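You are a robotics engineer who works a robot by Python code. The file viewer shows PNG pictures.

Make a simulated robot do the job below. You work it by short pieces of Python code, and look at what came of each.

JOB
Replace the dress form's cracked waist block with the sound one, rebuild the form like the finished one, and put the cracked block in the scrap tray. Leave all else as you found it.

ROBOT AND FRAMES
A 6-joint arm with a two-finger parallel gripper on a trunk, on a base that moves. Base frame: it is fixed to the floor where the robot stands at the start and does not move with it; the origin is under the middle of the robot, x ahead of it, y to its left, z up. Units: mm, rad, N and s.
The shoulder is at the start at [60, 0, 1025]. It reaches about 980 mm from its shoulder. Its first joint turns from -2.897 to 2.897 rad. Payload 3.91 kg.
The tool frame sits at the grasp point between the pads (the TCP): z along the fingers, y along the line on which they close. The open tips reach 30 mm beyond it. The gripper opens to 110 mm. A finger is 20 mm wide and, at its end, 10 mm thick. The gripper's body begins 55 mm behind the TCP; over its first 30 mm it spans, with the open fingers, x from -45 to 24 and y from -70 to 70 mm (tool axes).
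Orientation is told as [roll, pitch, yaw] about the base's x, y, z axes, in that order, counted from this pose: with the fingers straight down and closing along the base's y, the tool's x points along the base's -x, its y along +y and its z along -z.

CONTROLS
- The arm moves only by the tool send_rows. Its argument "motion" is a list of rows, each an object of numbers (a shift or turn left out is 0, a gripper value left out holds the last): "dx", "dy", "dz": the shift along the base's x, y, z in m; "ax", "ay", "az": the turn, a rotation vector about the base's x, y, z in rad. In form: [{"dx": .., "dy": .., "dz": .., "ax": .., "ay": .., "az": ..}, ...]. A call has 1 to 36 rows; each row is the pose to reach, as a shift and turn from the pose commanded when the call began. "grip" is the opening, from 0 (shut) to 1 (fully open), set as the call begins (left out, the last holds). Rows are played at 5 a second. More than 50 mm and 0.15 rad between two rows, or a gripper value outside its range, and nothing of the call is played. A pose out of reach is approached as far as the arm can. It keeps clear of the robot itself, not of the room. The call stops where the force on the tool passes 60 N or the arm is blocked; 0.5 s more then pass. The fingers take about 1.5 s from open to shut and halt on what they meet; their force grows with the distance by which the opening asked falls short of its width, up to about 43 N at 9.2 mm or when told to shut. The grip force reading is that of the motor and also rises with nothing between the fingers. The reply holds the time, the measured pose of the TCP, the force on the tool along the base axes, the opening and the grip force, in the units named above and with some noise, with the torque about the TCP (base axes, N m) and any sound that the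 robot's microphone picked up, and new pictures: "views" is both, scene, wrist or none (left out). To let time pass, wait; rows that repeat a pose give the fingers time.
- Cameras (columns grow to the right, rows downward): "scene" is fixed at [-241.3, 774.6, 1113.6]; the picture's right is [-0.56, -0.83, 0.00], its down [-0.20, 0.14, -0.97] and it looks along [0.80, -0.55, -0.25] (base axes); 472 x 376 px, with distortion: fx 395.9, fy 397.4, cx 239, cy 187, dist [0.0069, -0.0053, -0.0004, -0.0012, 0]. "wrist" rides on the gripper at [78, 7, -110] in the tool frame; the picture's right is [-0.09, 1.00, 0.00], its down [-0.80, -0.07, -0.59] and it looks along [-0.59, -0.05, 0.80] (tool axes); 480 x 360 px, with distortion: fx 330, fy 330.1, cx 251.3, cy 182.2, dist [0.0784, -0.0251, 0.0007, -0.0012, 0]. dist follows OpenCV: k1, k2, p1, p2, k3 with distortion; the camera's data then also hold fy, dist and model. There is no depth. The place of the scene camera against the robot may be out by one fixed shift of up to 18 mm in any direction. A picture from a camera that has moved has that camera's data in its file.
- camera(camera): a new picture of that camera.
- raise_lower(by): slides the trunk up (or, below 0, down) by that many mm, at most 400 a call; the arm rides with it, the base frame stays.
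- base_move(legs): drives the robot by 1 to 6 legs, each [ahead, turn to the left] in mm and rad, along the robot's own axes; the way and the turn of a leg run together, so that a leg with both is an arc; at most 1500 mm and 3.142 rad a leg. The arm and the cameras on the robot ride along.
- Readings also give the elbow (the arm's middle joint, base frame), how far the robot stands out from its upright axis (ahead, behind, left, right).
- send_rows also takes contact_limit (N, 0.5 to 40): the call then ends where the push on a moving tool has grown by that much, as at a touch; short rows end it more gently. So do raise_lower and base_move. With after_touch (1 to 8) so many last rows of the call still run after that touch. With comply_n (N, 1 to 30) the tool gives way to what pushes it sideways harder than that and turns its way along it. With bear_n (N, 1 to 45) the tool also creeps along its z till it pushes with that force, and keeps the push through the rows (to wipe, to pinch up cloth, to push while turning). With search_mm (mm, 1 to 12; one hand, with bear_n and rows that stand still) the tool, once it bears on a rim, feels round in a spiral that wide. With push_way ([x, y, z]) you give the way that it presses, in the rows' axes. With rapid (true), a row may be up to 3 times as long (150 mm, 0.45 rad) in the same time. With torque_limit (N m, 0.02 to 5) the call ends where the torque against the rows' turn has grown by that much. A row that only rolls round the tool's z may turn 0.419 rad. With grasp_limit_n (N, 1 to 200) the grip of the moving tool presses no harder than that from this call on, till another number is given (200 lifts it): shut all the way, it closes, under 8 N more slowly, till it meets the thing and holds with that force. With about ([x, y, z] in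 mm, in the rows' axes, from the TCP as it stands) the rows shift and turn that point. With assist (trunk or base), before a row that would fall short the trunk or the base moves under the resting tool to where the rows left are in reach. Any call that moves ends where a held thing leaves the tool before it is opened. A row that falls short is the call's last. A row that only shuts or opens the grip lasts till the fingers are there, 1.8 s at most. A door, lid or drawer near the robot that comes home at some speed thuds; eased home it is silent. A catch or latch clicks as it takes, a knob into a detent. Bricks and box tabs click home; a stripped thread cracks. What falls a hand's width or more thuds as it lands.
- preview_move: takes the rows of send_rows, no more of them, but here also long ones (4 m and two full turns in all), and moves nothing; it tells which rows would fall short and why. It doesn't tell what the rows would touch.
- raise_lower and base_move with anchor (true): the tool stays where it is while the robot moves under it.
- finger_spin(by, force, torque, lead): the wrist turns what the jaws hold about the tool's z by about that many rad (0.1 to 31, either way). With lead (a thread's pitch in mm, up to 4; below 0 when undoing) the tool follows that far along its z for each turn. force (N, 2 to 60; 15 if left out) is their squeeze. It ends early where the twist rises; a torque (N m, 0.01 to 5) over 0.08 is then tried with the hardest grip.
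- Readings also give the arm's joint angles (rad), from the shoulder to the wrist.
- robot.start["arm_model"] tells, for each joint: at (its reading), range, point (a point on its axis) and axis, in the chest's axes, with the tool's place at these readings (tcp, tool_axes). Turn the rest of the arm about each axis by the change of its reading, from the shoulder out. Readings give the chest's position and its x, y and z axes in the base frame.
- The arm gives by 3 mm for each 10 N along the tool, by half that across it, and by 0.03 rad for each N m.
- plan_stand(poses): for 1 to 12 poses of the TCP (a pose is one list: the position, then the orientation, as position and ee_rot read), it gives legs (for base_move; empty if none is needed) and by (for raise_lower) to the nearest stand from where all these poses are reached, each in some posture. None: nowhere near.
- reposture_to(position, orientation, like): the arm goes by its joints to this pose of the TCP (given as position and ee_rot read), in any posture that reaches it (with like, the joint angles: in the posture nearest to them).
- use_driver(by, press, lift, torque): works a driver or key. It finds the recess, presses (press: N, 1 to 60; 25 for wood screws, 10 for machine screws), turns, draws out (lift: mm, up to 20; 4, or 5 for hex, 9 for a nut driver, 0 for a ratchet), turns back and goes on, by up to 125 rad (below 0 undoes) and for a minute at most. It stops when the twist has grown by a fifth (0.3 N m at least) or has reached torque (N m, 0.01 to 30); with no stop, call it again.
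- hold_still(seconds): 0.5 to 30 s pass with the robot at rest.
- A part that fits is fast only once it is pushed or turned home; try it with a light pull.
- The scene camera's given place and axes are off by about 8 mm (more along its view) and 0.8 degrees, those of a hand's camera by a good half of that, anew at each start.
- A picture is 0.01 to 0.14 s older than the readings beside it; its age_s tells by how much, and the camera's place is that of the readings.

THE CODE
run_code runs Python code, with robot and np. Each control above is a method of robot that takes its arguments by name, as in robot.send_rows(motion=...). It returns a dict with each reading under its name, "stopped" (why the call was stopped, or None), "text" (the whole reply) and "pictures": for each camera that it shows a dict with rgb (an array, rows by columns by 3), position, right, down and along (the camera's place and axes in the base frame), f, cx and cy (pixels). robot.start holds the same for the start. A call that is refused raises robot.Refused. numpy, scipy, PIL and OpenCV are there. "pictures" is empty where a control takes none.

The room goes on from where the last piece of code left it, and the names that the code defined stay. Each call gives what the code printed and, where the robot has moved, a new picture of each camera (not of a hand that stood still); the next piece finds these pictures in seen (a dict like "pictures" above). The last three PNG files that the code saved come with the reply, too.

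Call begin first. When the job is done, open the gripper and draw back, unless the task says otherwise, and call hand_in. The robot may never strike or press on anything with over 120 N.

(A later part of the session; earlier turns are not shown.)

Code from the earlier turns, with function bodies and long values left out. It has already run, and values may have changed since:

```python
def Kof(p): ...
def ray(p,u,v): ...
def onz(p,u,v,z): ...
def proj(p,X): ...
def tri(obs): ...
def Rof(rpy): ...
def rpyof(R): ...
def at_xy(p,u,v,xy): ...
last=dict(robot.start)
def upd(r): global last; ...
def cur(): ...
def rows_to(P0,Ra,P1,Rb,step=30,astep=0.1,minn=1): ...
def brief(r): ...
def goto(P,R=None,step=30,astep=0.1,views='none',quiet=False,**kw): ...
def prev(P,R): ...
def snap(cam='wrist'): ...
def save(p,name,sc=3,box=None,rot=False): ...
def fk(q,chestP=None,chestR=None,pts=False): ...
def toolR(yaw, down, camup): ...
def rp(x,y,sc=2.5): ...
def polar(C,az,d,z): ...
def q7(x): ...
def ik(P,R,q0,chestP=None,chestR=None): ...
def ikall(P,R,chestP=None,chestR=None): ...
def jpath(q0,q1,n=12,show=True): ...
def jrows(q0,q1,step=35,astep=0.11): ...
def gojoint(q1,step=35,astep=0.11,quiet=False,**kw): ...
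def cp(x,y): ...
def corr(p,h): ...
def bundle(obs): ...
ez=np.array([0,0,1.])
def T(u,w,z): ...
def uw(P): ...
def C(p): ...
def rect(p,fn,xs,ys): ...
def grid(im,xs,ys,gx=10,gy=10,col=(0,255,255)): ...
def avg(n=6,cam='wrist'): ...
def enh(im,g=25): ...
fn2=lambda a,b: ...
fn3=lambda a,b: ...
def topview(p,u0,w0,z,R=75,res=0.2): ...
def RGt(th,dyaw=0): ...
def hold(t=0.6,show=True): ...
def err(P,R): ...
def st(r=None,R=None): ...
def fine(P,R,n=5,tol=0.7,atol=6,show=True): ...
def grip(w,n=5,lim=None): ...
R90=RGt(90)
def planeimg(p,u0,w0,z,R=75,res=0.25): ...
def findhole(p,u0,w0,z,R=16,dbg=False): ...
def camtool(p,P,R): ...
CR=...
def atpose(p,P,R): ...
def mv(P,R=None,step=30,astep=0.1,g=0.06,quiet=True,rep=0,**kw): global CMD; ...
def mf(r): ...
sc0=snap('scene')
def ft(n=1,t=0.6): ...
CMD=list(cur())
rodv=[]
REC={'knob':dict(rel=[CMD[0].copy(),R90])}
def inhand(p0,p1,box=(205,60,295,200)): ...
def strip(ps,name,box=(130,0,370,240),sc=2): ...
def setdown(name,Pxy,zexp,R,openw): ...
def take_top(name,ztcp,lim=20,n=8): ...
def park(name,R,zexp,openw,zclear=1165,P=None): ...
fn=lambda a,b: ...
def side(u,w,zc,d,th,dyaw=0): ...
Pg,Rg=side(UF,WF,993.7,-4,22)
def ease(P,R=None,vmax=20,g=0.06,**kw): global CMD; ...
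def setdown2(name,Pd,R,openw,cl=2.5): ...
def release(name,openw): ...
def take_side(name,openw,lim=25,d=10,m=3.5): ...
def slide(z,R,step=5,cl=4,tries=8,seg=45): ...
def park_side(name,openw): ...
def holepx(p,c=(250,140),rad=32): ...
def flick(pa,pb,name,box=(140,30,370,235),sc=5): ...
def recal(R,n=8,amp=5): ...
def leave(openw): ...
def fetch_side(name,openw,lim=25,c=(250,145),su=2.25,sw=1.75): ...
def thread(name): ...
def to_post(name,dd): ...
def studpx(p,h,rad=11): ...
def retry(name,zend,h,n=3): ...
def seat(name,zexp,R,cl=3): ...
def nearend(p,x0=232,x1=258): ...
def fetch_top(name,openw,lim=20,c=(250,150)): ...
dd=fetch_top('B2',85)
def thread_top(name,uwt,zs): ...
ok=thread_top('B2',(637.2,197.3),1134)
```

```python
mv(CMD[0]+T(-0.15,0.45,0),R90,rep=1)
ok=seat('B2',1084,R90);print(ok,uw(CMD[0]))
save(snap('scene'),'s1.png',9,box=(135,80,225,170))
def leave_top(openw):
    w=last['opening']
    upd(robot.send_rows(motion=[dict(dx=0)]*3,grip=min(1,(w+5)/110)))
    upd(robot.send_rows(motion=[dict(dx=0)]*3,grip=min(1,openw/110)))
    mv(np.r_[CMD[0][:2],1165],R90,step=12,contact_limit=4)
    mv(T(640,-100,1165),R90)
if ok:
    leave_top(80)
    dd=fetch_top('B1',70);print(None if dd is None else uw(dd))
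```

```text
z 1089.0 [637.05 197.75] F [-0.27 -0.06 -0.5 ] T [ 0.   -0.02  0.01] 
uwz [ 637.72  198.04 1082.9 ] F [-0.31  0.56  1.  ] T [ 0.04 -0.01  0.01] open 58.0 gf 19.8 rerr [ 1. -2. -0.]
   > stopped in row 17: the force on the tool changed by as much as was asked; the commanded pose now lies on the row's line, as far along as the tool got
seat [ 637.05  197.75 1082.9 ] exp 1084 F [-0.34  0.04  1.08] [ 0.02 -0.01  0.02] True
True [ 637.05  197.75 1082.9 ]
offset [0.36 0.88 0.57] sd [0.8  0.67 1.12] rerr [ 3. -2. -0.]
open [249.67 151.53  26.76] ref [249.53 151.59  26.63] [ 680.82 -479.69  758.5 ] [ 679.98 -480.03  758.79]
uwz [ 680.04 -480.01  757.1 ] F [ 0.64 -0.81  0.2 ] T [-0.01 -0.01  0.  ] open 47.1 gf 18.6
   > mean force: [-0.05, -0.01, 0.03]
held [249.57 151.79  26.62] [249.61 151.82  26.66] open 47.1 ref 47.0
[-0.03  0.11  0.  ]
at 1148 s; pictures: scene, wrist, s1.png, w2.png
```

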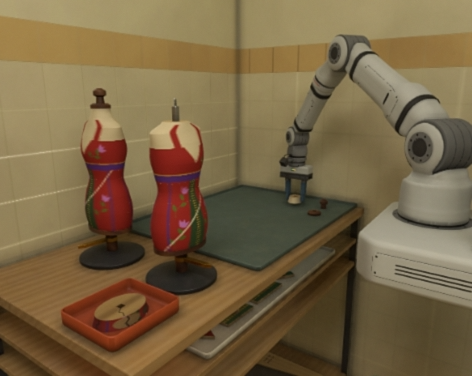

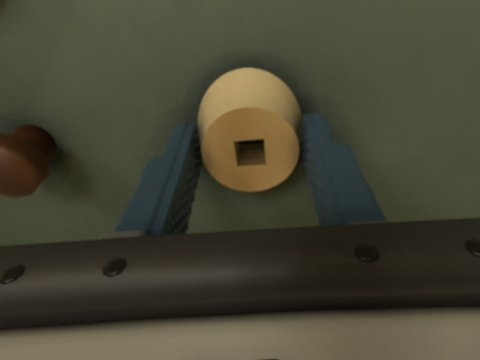

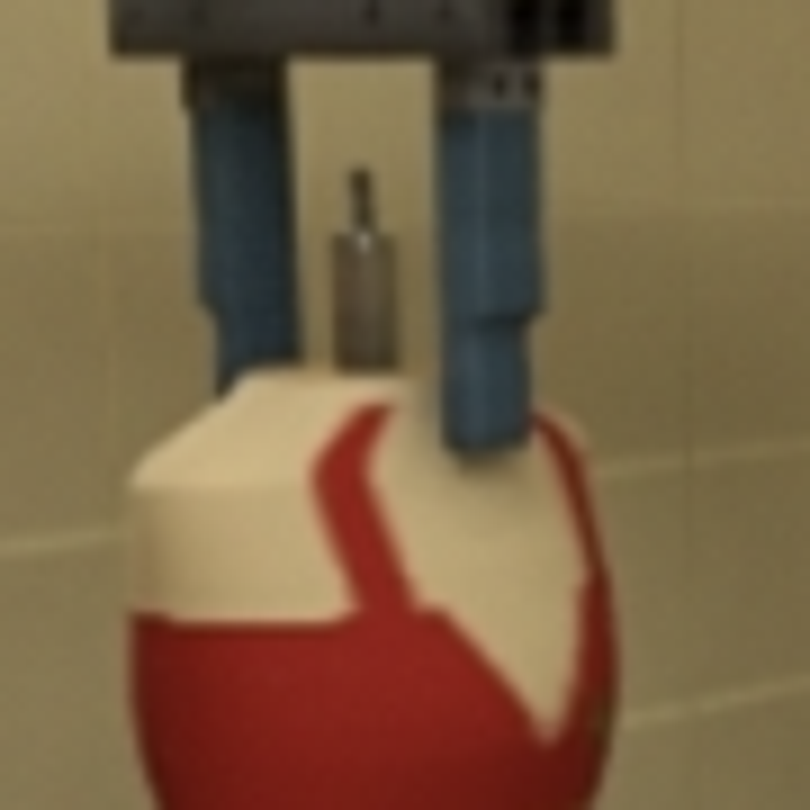

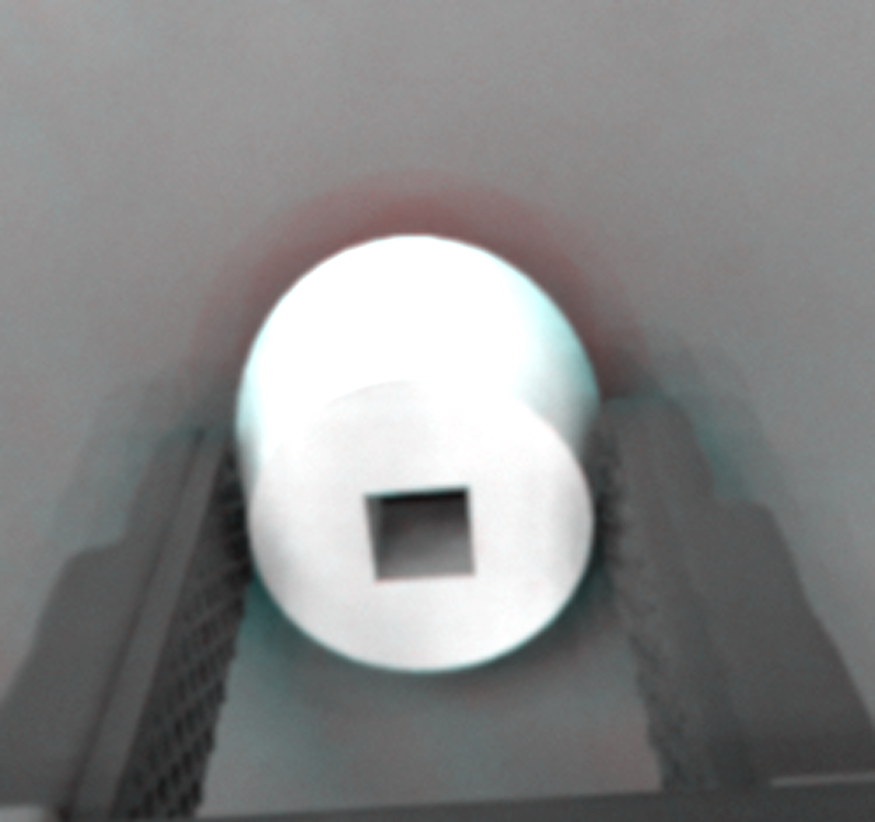

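```python
ok=thread_top('B1',(637.2,197.0),1133);print(ok)
if ok:
    F,_=ft();mv(CMD[0]+T(*np.clip(F[:2]/6,-0.4,0.4),0),R90,rep=1)
    ok=seat('B1',1103,R90);print(ok,uw(CMD[0]))
    save(snap('scene'),'s1.png',9,box=(135,70,225,160))
    if ok:
        leave_top(70)
        dd=fetch_top('collar',62,c=(250,143));print(None if dd is None else uw(dd))
```

```text
offset [ 0.33  0.24 -0.66] sd [0.48 0.63 0.44] rerr [ 3. -0. -0.]
uwz [ 636.37  196.87 1163.7 ] F [0.09 0.72 0.2 ] T [ 0.02 -0.04  0.04] open 47.1 gf 17.9 rerr [ 3. -0. -0.]
[249.33 153.14  25.28]
uwz [ 636.55  196.79 1126.1 ] F [ 1.49  1.22 -1.2 ] T [ 0.04 -0.05 -0.05] open 47.1 gf 18.1 rerr [ 3. -2. -0.]
   > stopped in row 23: the force on the tool changed by as much as was asked; the commanded pose now lies on the row's line, as far along as the tool got
thread [ 637.2  197.  1126.1] (array([ 1.45,  1.13, -1.  ]), array([ 0.05, -0.02, -0.05]))
False
at 1173 s; pictures: scene, wrist, w1.png
```

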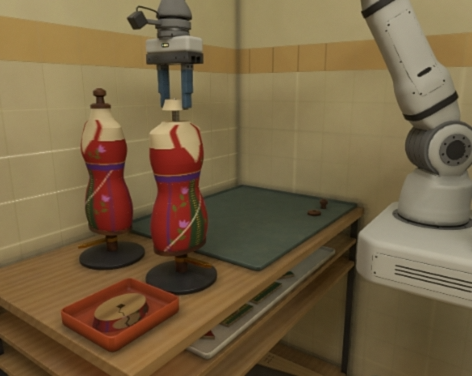

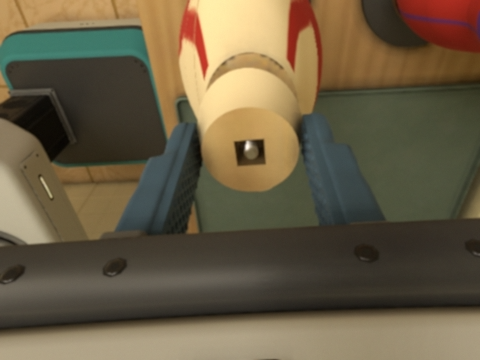

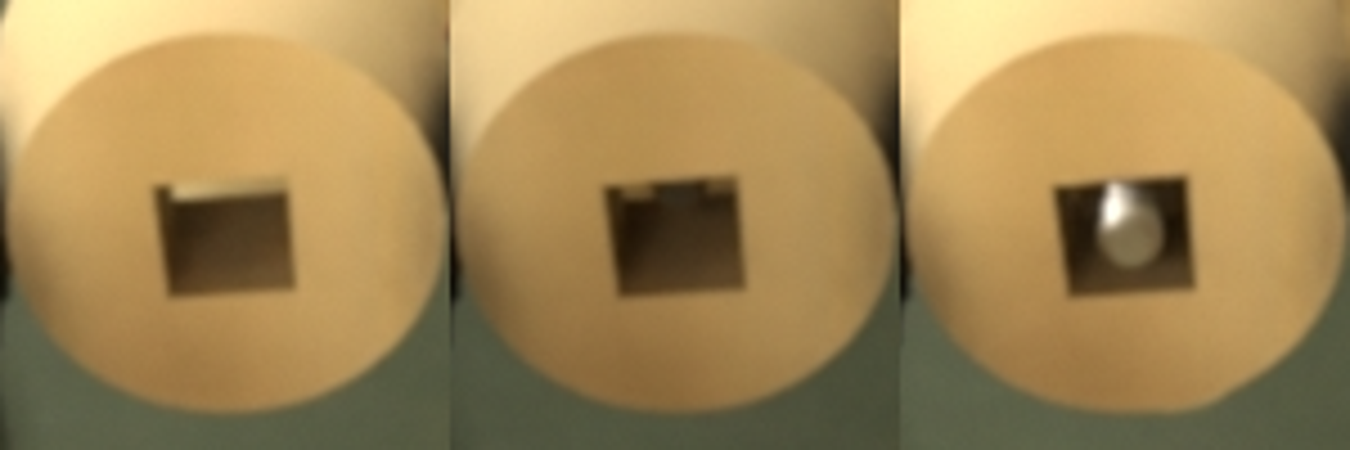

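```python
mv(CMD[0]+T(0.4,0.35,0),R90,rep=1)
ok=seat('B1',1103,R90);print(ok,uw(CMD[0]))
save(snap('scene'),'s1.png',9,box=(135,70,225,160))
AX=uw(CMD[0])[:2]
if ok:
    leave_top(70)
    dd=fetch_top('collar',62,c=(250,143));print(None if dd is None else uw(dd))
```

```text
z 1108.0 [637.6  197.35] F [ 0.16  0.15 -0.17] T [ 0.01  0.01 -0.01] 
uwz [ 637.56  197.13 1102.9 ] F [-0.12 -0.28  1.  ] T [0.02 0.04 0.  ] open 47.1 gf 18.1 rerr [ 3. -0. -0.]
   > stopped in row 14: the force on the tool changed by as much as was asked; the commanded pose now lies on the row's line, as far along as the tool got
seat [ 637.6   197.35 1102.9 ] exp 1103 F [ 0.19 -0.19  1.05] [0.04 0.   0.  ] True
True [ 637.6   197.35 1102.9 ]
offset [-0.2   0.59  0.31] sd [0.99 0.65 0.48] rerr [5. 0. 2.]
open [248.83 140.38  26.07] ref [249.84 143.41  25.77] [ 569.72 -401.67  756.5 ] [ 570.02 -399.97  756.21]
open2 [251.34 143.15  26.01]
uwz [ 570.22 -399.71  756.7 ] F [ 0.41 -0.06  0.3 ] T [0.02 0.01 0.02] open 44.7 gf 20.6
   > mean force: [-0.11, -0.15, 0.38]
held [249.36 143.11  25.68] [249.55 143.17  25.79] open 44.3 ref None
[ 0.13 -0.12  0.  ]
at 1205 s; pictures: scene, wrist, s1.png, w2.png
```

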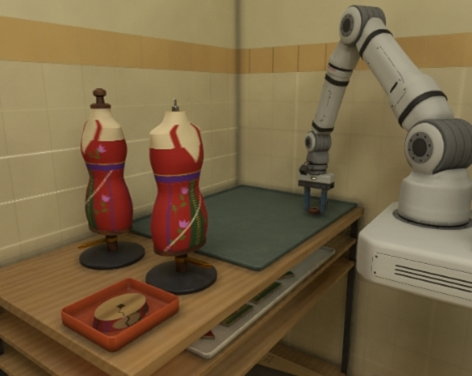

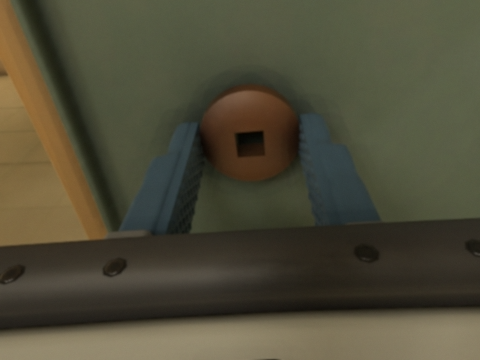

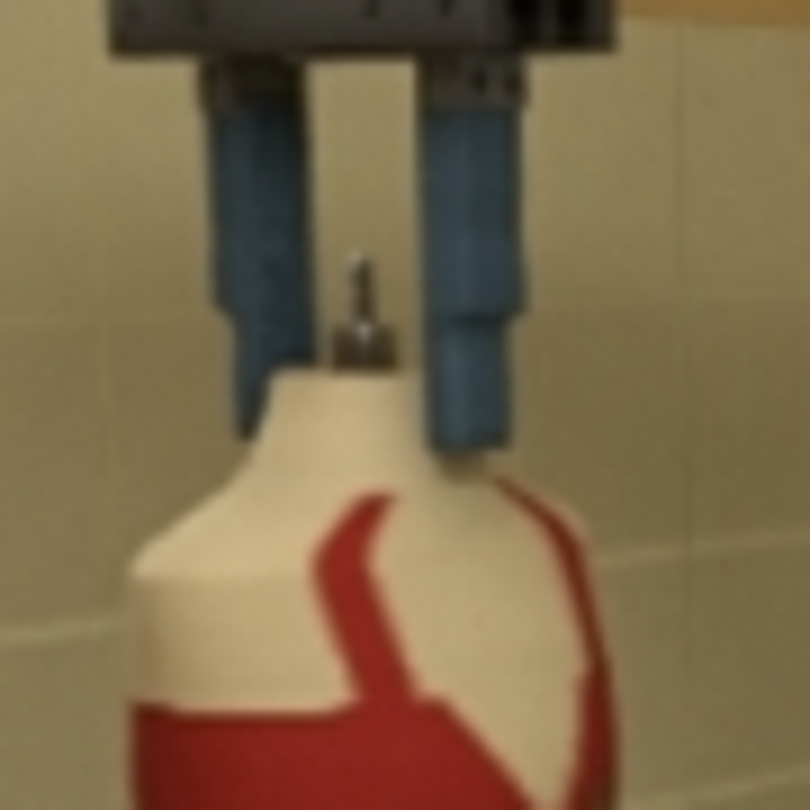

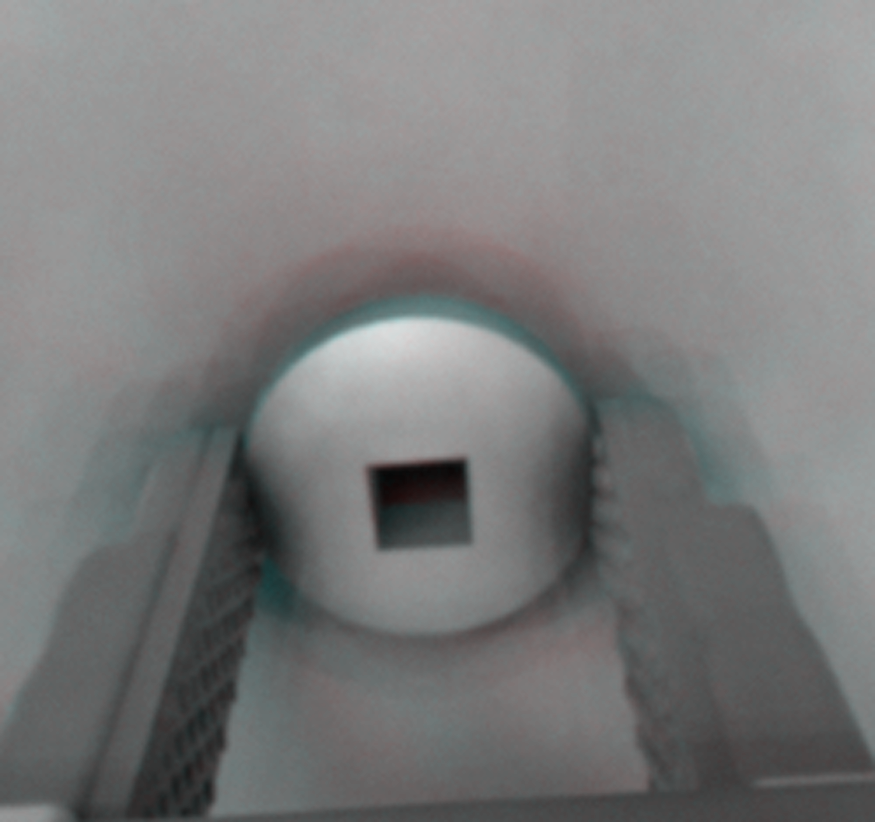

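```python
ok=thread_top('collar',(637.5,196.9),1137);print(ok)
```

```text
offset [-0.88 -0.31 -0.12] sd [0.75 0.5  0.5 ] rerr [3. 0. 2.]
uwz [ 638.09  195.28 1163.  ] F [-0.51 -0.44 -0.6 ] T [-0.   -0.01  0.02] open 44.5 gf 20.1 rerr [3. 0. 2.]
[249.94 149.91  16.44]
uwz [ 638.85  196.59 1129.4 ] F [ 0.37 -0.15  1.3 ] T [-0.02  0.03  0.01] open 44.5 gf 20.6 rerr [3. 0. 2.]
   > stopped in row 25: the force on the tool changed by as much as was asked; the commanded pose now lies on the row's line, as far along as the tool got
thread [ 637.5  196.9 1129.4] (array([-0.46,  0.09,  0.72]), array([-0.01, -0.01,  0.  ]))
False
at 1230 s; pictures: scene, wrist, w1.png
```

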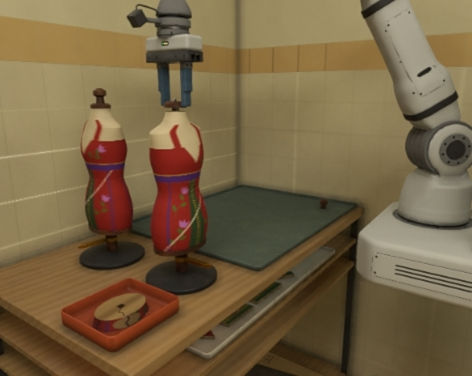

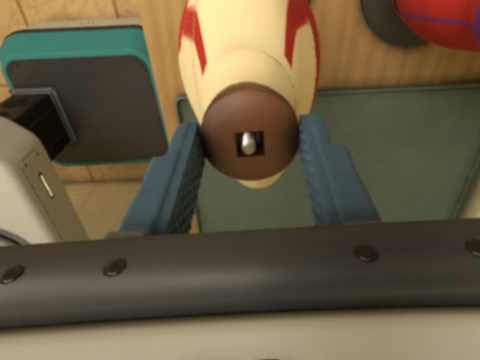

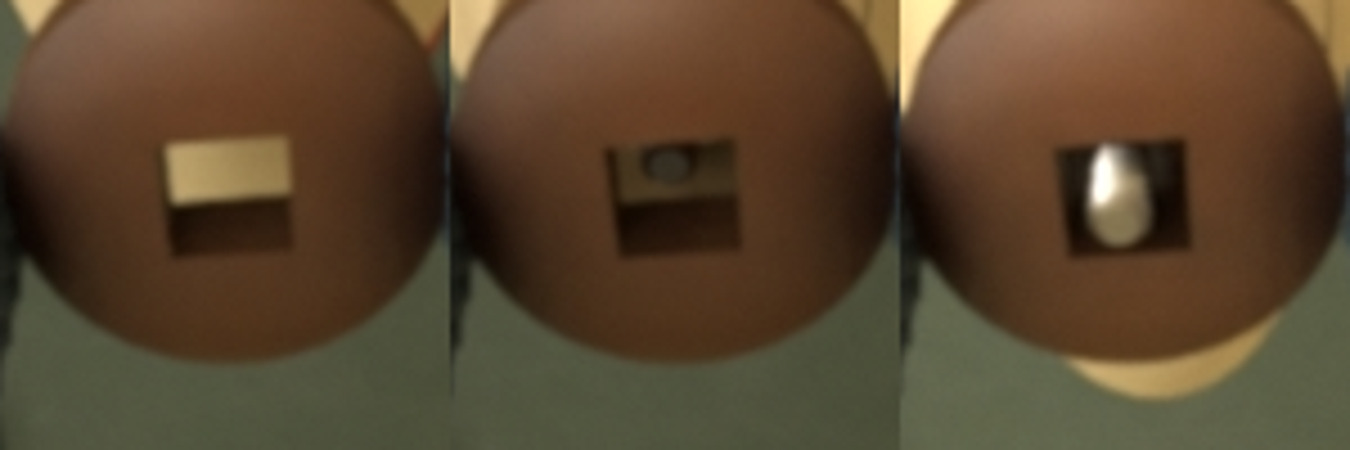

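```python
mv(CMD[0]+T(-0.75,0.4,2),R90,rep=1)
r=mv(np.r_[CMD[0][:2],1118.5],R90,step=0.5,contact_limit=3,quiet=False);print(uw(CMD[0]),ft())
strip([snap(),REC['collar']['img']],'w1.png',box=(190,70,310,200),sc=5)
save(snap('scene'),'s1.png',12,box=(140,70,210,140))
```

```text
uwz [ 636.55  198.09 1121.7 ] F [-0.85  0.03  1.6 ] T [0.03 0.01 0.  ] open 44.5 gf 20.6 rerr [5. 0. 2.]
   > stopped in row 26: the force on the tool changed by as much as was asked; the commanded pose now lies on the row's line, as far along as the tool got
[ 636.75  197.3  1121.7 ] (array([0.08, 0.  , 0.94]), array([-0.01, -0.02,  0.02]))
at 1237 s; pictures: scene, wrist, w1.png, s1.png
```

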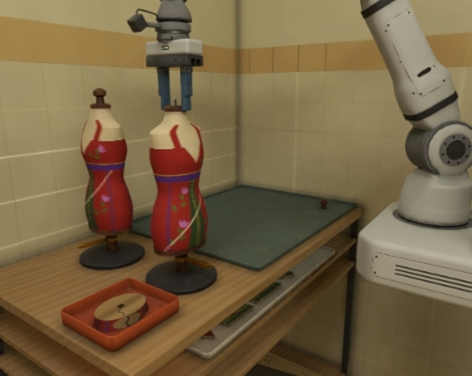

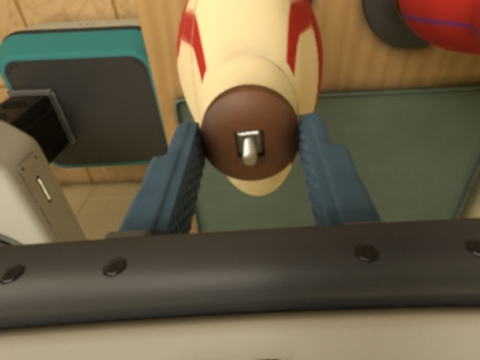

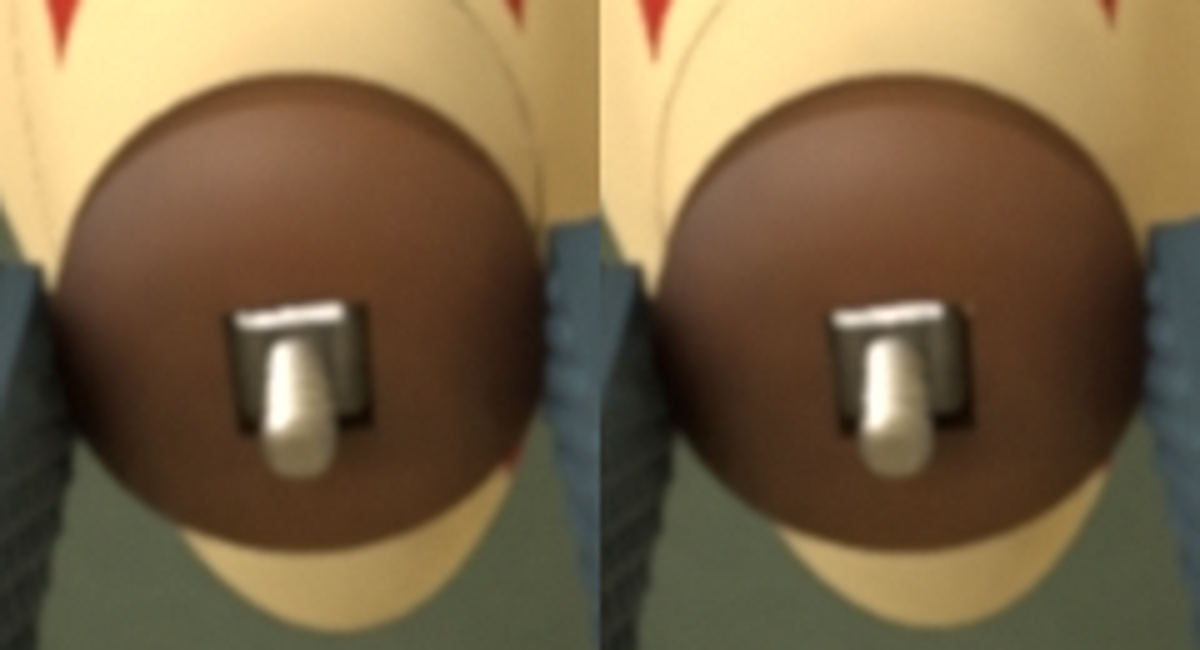

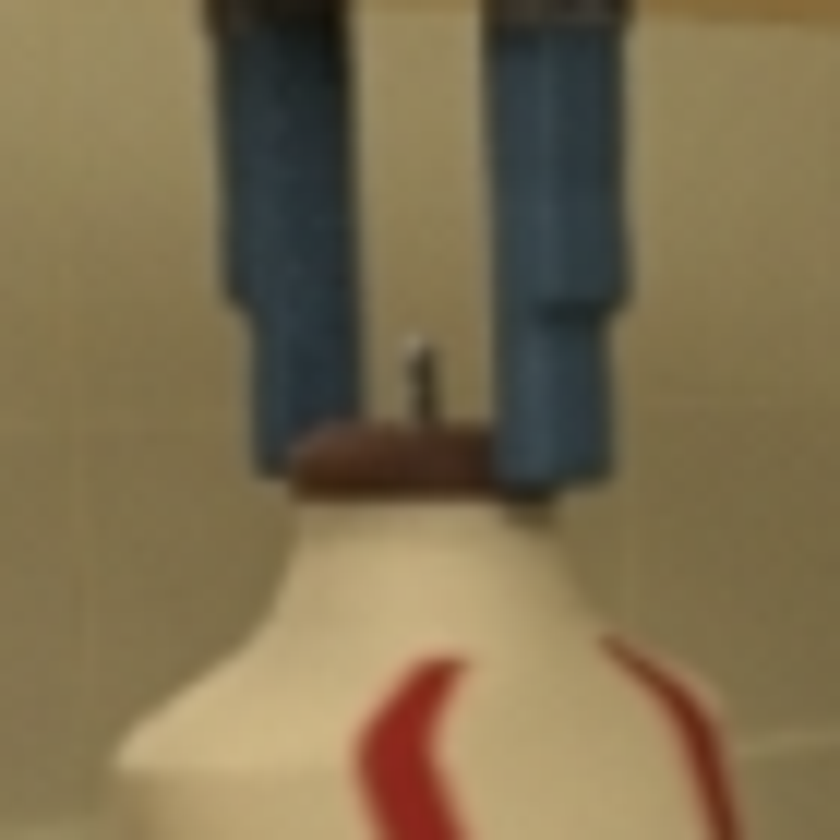

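```python
AXK=CMD[0].copy()
leave_top(60)
Pr=REC['knob']['rel'][0]
mv(Pr+100*ez,R90);mv(Pr+45*ez,R90,step=20)
mv(Pr,R90,step=5,contact_limit=3,quiet=False)
p0=snap()
grip(0,8,25)
mv(CMD[0]+15*ez,R90,step=2,contact_limit=5,quiet=False)
p=snap()
strip([p0,p,rodv[-1]],'w1.png',box=(195,95,305,205),sc=4.5)
```

```text
uwz [ 570.55 -479.52  760.  ] F [ 0.2 -0.3 -0.2] T [-0.01 -0.01 -0.05] open 59.7 gf 0.1 rerr [7. 1. 3.]
uwz [ 571.08 -479.53  759.6 ] F [-0.35  0.47 -0.1 ] T [0.01 0.03 0.02] open 28.6 gf 23.4
   > mean force: [-0.06, -0.01, 0.2]
uwz [ 570.84 -480.62  776.  ] F [-0.02  0.22 -0.1 ] T [0.02 0.04 0.  ] open 28.6 gf 23.5 rerr [7. 3. 3.]
at 1256 s; pictures: scene, wrist, w1.png
```

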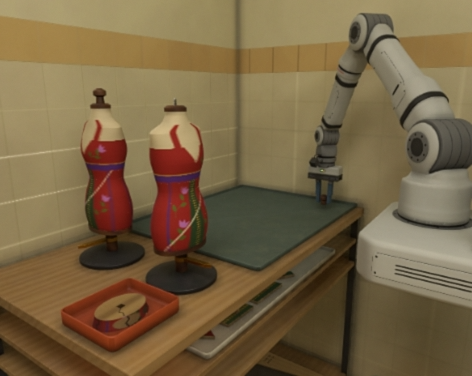

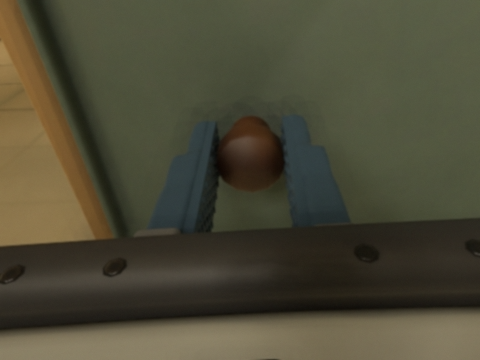

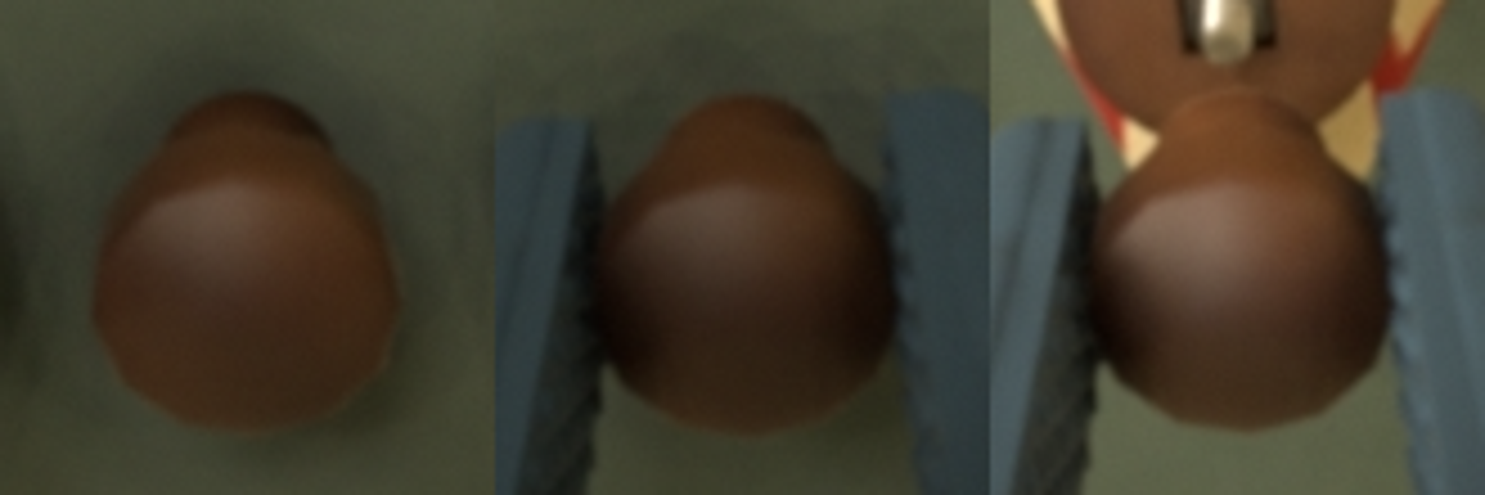

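```python
def camintool(p):
    q=dict(p);q['position']=np.array([76.8,7.0,-109.4]);q['right'],q['down'],q['along']=CR.T
    return C(q)
def toolpt(p,u,v,zt):
    o,d=ray(camintool(p),u,v);return o+d*(zt-o[2])/d[2]
print('stem near edge',toolpt(p,250,116.3,36.7),'collar hole',toolpt(p,249.5,143.2,19.5),'B1 hole',toolpt(p,249.6,151.8,13.5))
ease(np.r_[CMD[0][:2],1180],vmax=35)
ease(np.r_[AXK[:2],1180],vmax=30)
ims=[]
for a in (0,90,180):
    mv(np.r_[AXK[:2],1165],RGt(90,a),astep=0.13,rep=1);ims.append(snap());print(uw(last['position']))
strip(ims,'w1.png',box=(205,75,295,175),sc=5.5)
save(snap('scene'),'s1.png',12,box=(140,60,210,130))
```

```text
stem near edge [ 7.12  0.94 36.7 ] collar hole [ 2.38  0.41 19.5 ] B1 hole [ 1.58  0.43 13.5 ]
[ 637.28  197.25 1163.1 ]
[ 637.04  196.16 1163.6 ]
[ 636.66  196.53 1164.1 ]
at 1275 s; pictures: scene, wrist, w1.png, s1.png
```

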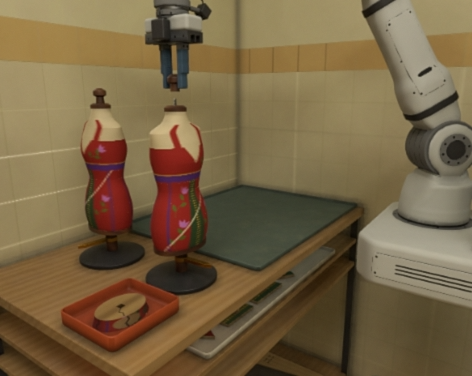

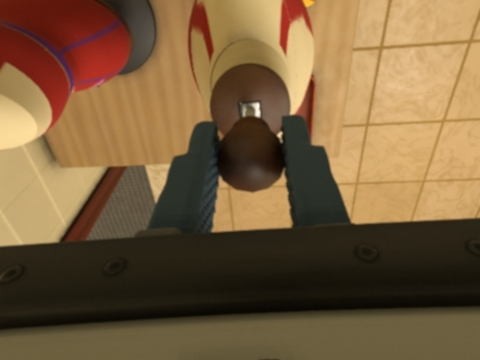

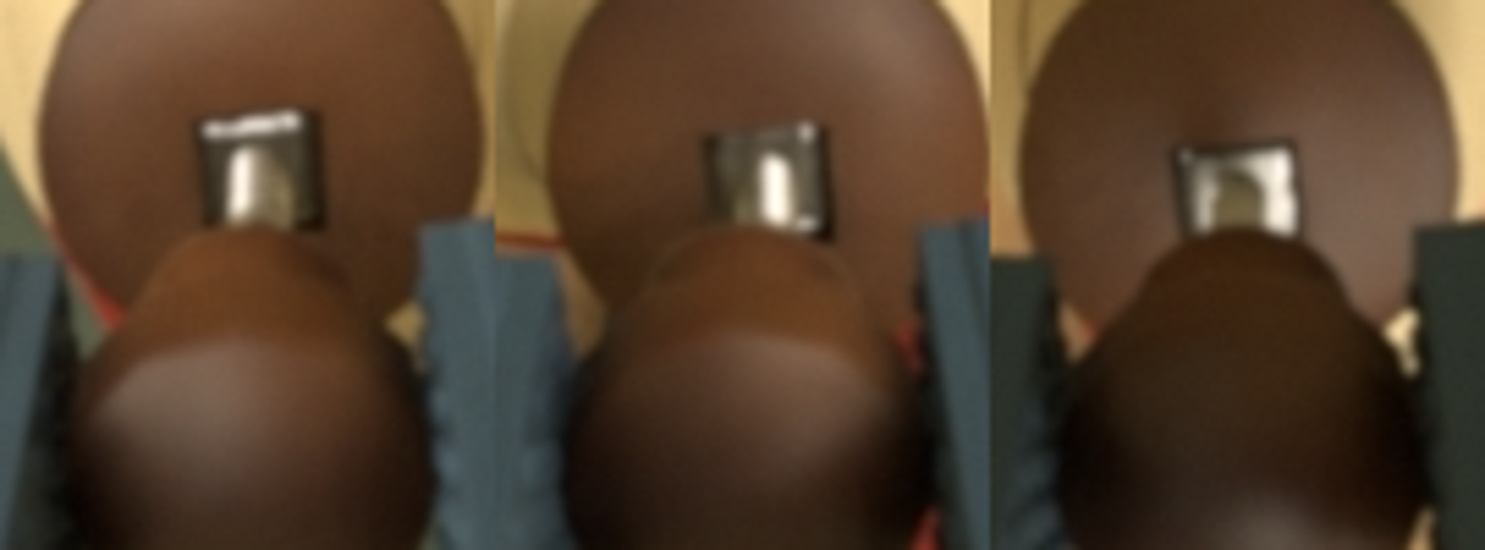

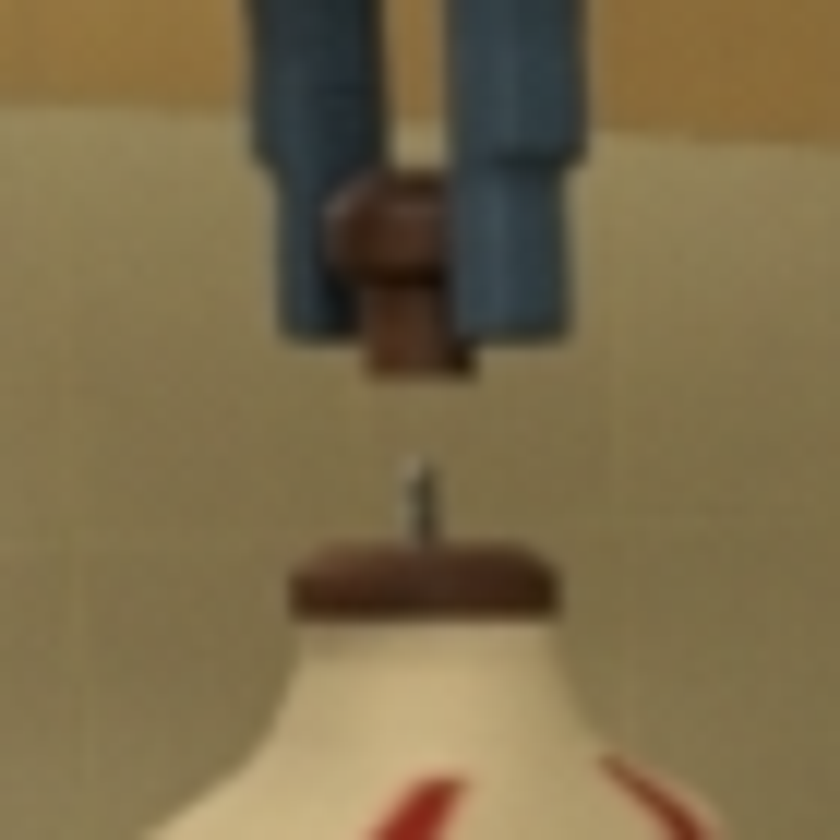

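```python
R180=RGt(90,180)
mv(CMD[0]+T(0.2,-0.3,-8),R180,step=2,contact_limit=2.5)
r=mv(np.r_[CMD[0][:2],1139],R180,step=0.5,contact_limit=2.5,quiet=False);print(uw(CMD[0]),ft())
save(snap(),'w1.png',6,box=(190,60,310,205))
save(snap('scene'),'s1.png',12,box=(140,60,210,130))
```

```text
uwz [ 637.05  196.69 1142.7 ] F [-1.1 -0.3  0.7] T [ 0.    0.03 -0.01] open 28.6 gf 23.5 rerr [-0. -1. -5.]
   > stopped in row 31: the force on the tool changed by as much as was asked; the commanded pose now lies on the row's line, as far along as the tool got
[ 636.95  197.   1142.7 ] (array([-1.09,  1.14,  0.67]), array([ 0.02, -0.01,  0.04]))
at 1283 s; pictures: scene, wrist, w1.png, s1.png
```

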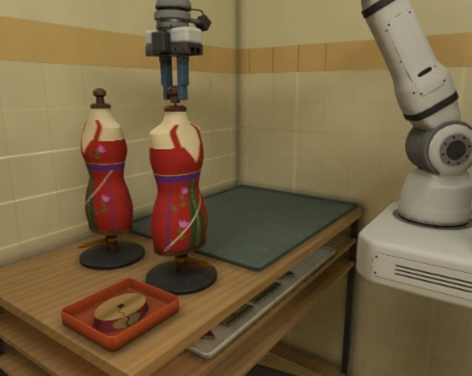

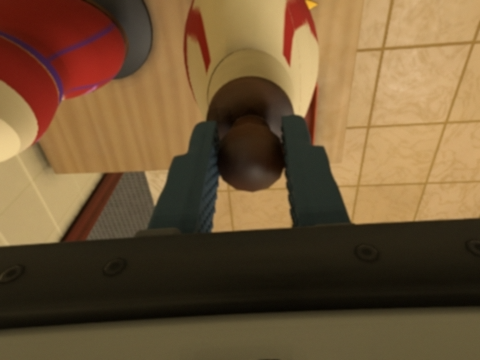

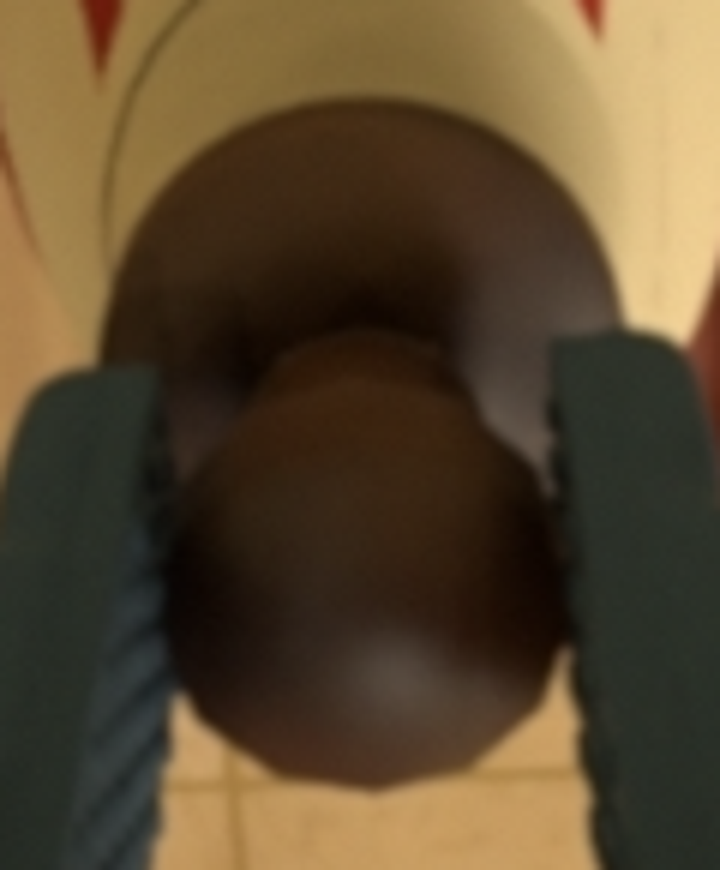

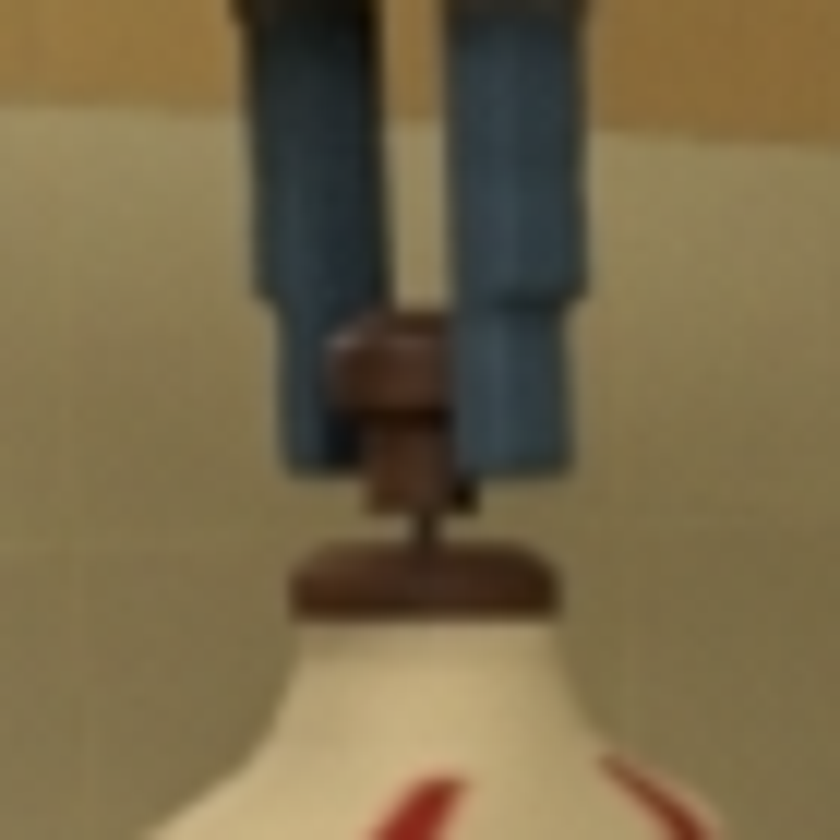

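```python
AXS=CMD[0]+T(-0.15,1.9,0);z0=CMD[0][2]-0.5
for a in (180,150,120,90,60,30,0,-30):
    R=RGt(90,a)
    P=AXS+1.75*R[:,0];P[2]=z0-(180-a)/360
    r=mv(P,R,astep=0.1,rep=1,**({'torque_limit':0.2} if a<180 else {}))
    F,Tq=ft(1,0.5);print(a,uw(r['position']),F,Tq,r['stopped'])
    if r['stopped'] or np.linalg.norm(F)>8: break
    lat=F[:2].copy();lat[np.abs(lat)<1.5]=0
    AXS=AXS+T(*np.clip(lat/10,-0.3,0.3),0)
sB=avg(3,'scene');print(np.round(sB['rgb'][82:116,174:177,1].mean(1)).astype(int))
save(dict(rgb=sB['rgb'].astype(np.uint8)),'s1.png',12,box=(140,60,210,130))
```

```text
180 [ 637.14  196.66 1142.7 ] [-0.56  0.05  0.6 ] [ 0.01 -0.   -0.03] None
150 [ 636.82  197.44 1141.9 ] [-0.61  0.34  0.28] [-0.01  0.02  0.01] None
120 [ 636.1   198.83 1140.9 ] [-0.49 -0.03  0.55] [-0.01  0.01  0.03] None
90 [ 636.43  198.58 1142.7 ] [-0.48 -0.09  0.58] [ 0.02 -0.01 -0.02] None
60 [ 636.72  199.   1141.8 ] [-0.15  0.18  0.6 ] [0.04 0.02 0.01] None
30 [ 637.73  199.88 1141.3 ] [-0.44 -0.48  0.61] [0.04 0.02 0.01] None
0 [ 636.02  199.4  1140.8 ] [-0.06  0.13  0.45] [ 0.03 -0.05 -0.03] None
-30 [ 637.9   199.48 1141.5 ] [-2.4  -1.75 -0.16] [-0.03  0.02  0.01] None
[ 73  70  56  40  56  66  73  76  76  76  75  75  74  74  74  72  68  59
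  36  16  18  42  58  49  37  36  43  42  43  77 135 149 154 162]
at 1299 s; pictures: scene, wrist, s1.png
```

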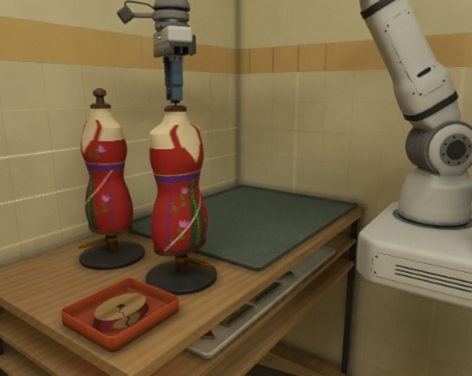

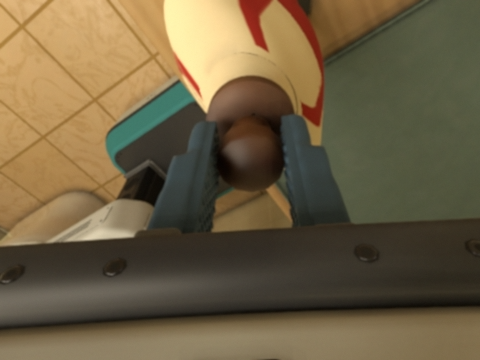

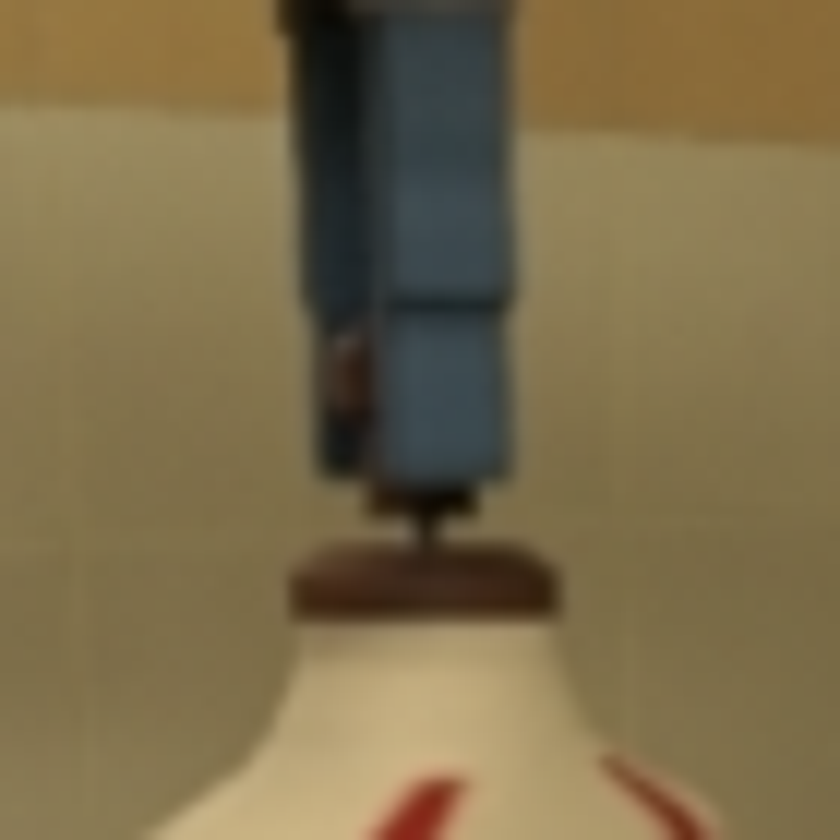

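```python
Rm=RGt(90,-30)
mv(CMD[0]+T(-0.3,-0.2,0),Rm,rep=1)
zk=CMD[0][2]
r=mv(CMD[0]+3*ez,Rm,step=0.4,contact_limit=3,quiet=False);print(ft())
mv(np.r_[CMD[0][:2],zk],Rm,step=0.5,contact_limit=4,quiet=False);print(ft())
```

```text
uwz [ 637.9   199.48 1141.5 ] F [-0.02 -0.32  0.1 ] T [-0.04 -0.01 -0.03] open 28.6 gf 22.9 rerr [ 3. -1. -3.]
   > stopped in row 7: the force on the tool changed by as much as was asked; the commanded pose now lies on the row's line, as far along as the tool got
(array([-0.27, -0.31,  0.09]), array([0.  , 0.03, 0.02]))
uwz [ 637.9   199.48 1141.5 ] F [ 0.28 -0.12 -0.4 ] T [ 0.01 -0.02  0.  ] open 28.6 gf 24.0 rerr [ 3. -1. -3.]
(array([-0.21,  0.23,  0.37]), array([-0.03, -0.01, -0.01]))
at 1303 s; pictures: scene, wrist
```

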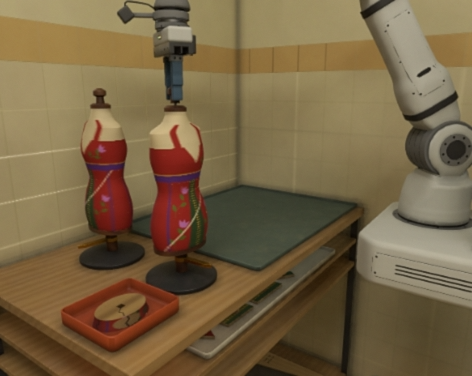

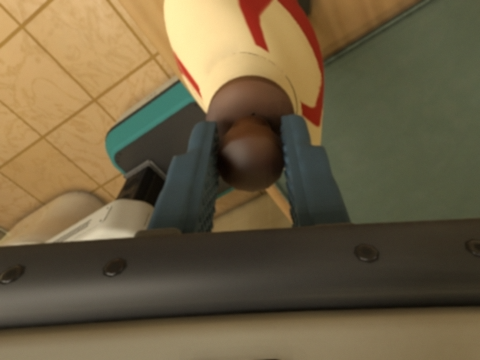

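```python
grip(44,4)
Pc=np.r_[(AXS+T(0,-0.1,0))[:2],1142.5]
mv(Pc,RGt(90,75),astep=0.14);mv(Pc,RGt(90,180),astep=0.14,rep=1)
r=upd(robot.finger_spin(by=18.85,force=20,lead=1.0));st(r);print(r['joint angles'])
sB=avg(3,'scene');print(np.round(sB['rgb'][82:116,174:177,1].mean(1)).astype(int))
save(dict(rgb=sB['rgb'].astype(np.uint8)),'s1.png',12,box=(140,60,210,130))
```

```text
uwz [ 638.03  199.54 1141.3 ] F [-0.78  0.22 -0.1 ] T [0.   0.01 0.01] open 44.5 gf 0.1
   > mean force: [-0.06, -0.06, 0.16]
uwz [ 638.33  198.98 1139.5 ] F [-0.5  0.1 -0.7] T [-0.01  0.   -0.03] open 44.3 gf 0.1
   > mean force: [-0.03, 0.15, 0.04]
   > fingers rolled: 18.85
   > strokes: 7
[-0.646, 0.412, 0.0, 1.316, 0.002, 1.426, 2.224]
[127 125 124 125 121  80  44  40  49  47  41  38  35  23   9  21  39  43
  45  47  47  45  46  51  43  39  43  42  42  75 132 148 153 161]
at 1370 s; pictures: scene, wrist, s1.png
```

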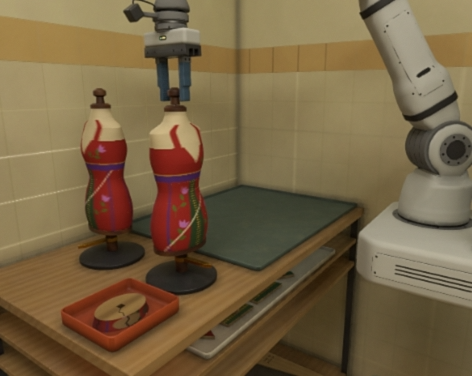

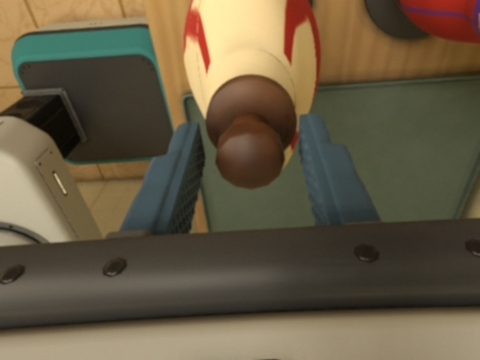

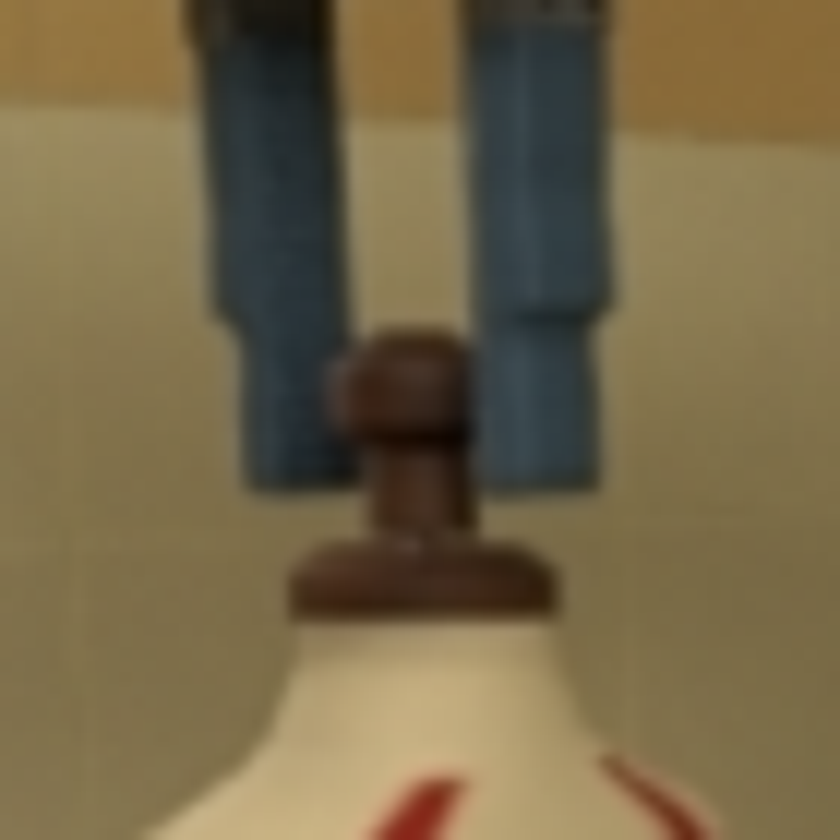

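```python
r=upd(robot.finger_spin(by=9,force=20,lead=1.0));st(r);print(r['joint angles'],r['ee_rot'])
sB=avg(3,'scene');print(np.round(sB['rgb'][84:116,174:177,1].mean(1)).astype(int))
print(np.round(sc0['rgb'][84:116,174:177,1].mean(1)).astype(int))
save(snap(),'w1.png',6,box=(190,60,310,205))
```

```text
uwz [ 638.69  198.28 1139.4 ] F [ 0.09 -0.04  0.5 ] T [ 0.04  0.03 -0.01] open 43.6 gf 0.1
   > mean force: [0.16, 0.09, 0.24]
   > fingers rolled: 2.932
   > strokes: 4
   > stopped: it turns too hard, or the strokes slip, at about 0.49 N m
[-0.648, 0.41, 0.0, 1.325, -0.003, 1.414, -0.063] [-0.002, 0.007, 1.088]
[ 78  73  55  49  61  68  75  78  78  77  77  76  76  77  76  73  70  61
  34  16  20  31  25  27  40  40  39  72 130 146 153 163]
[124 125 122  92  52  43  54  60  54  51  49  38  18  21  46  48  49  48
  47  43  41  51  44  40  44  42  42  74 131 146 152 162]
at 1400 s; pictures: scene, wrist, w1.png
```

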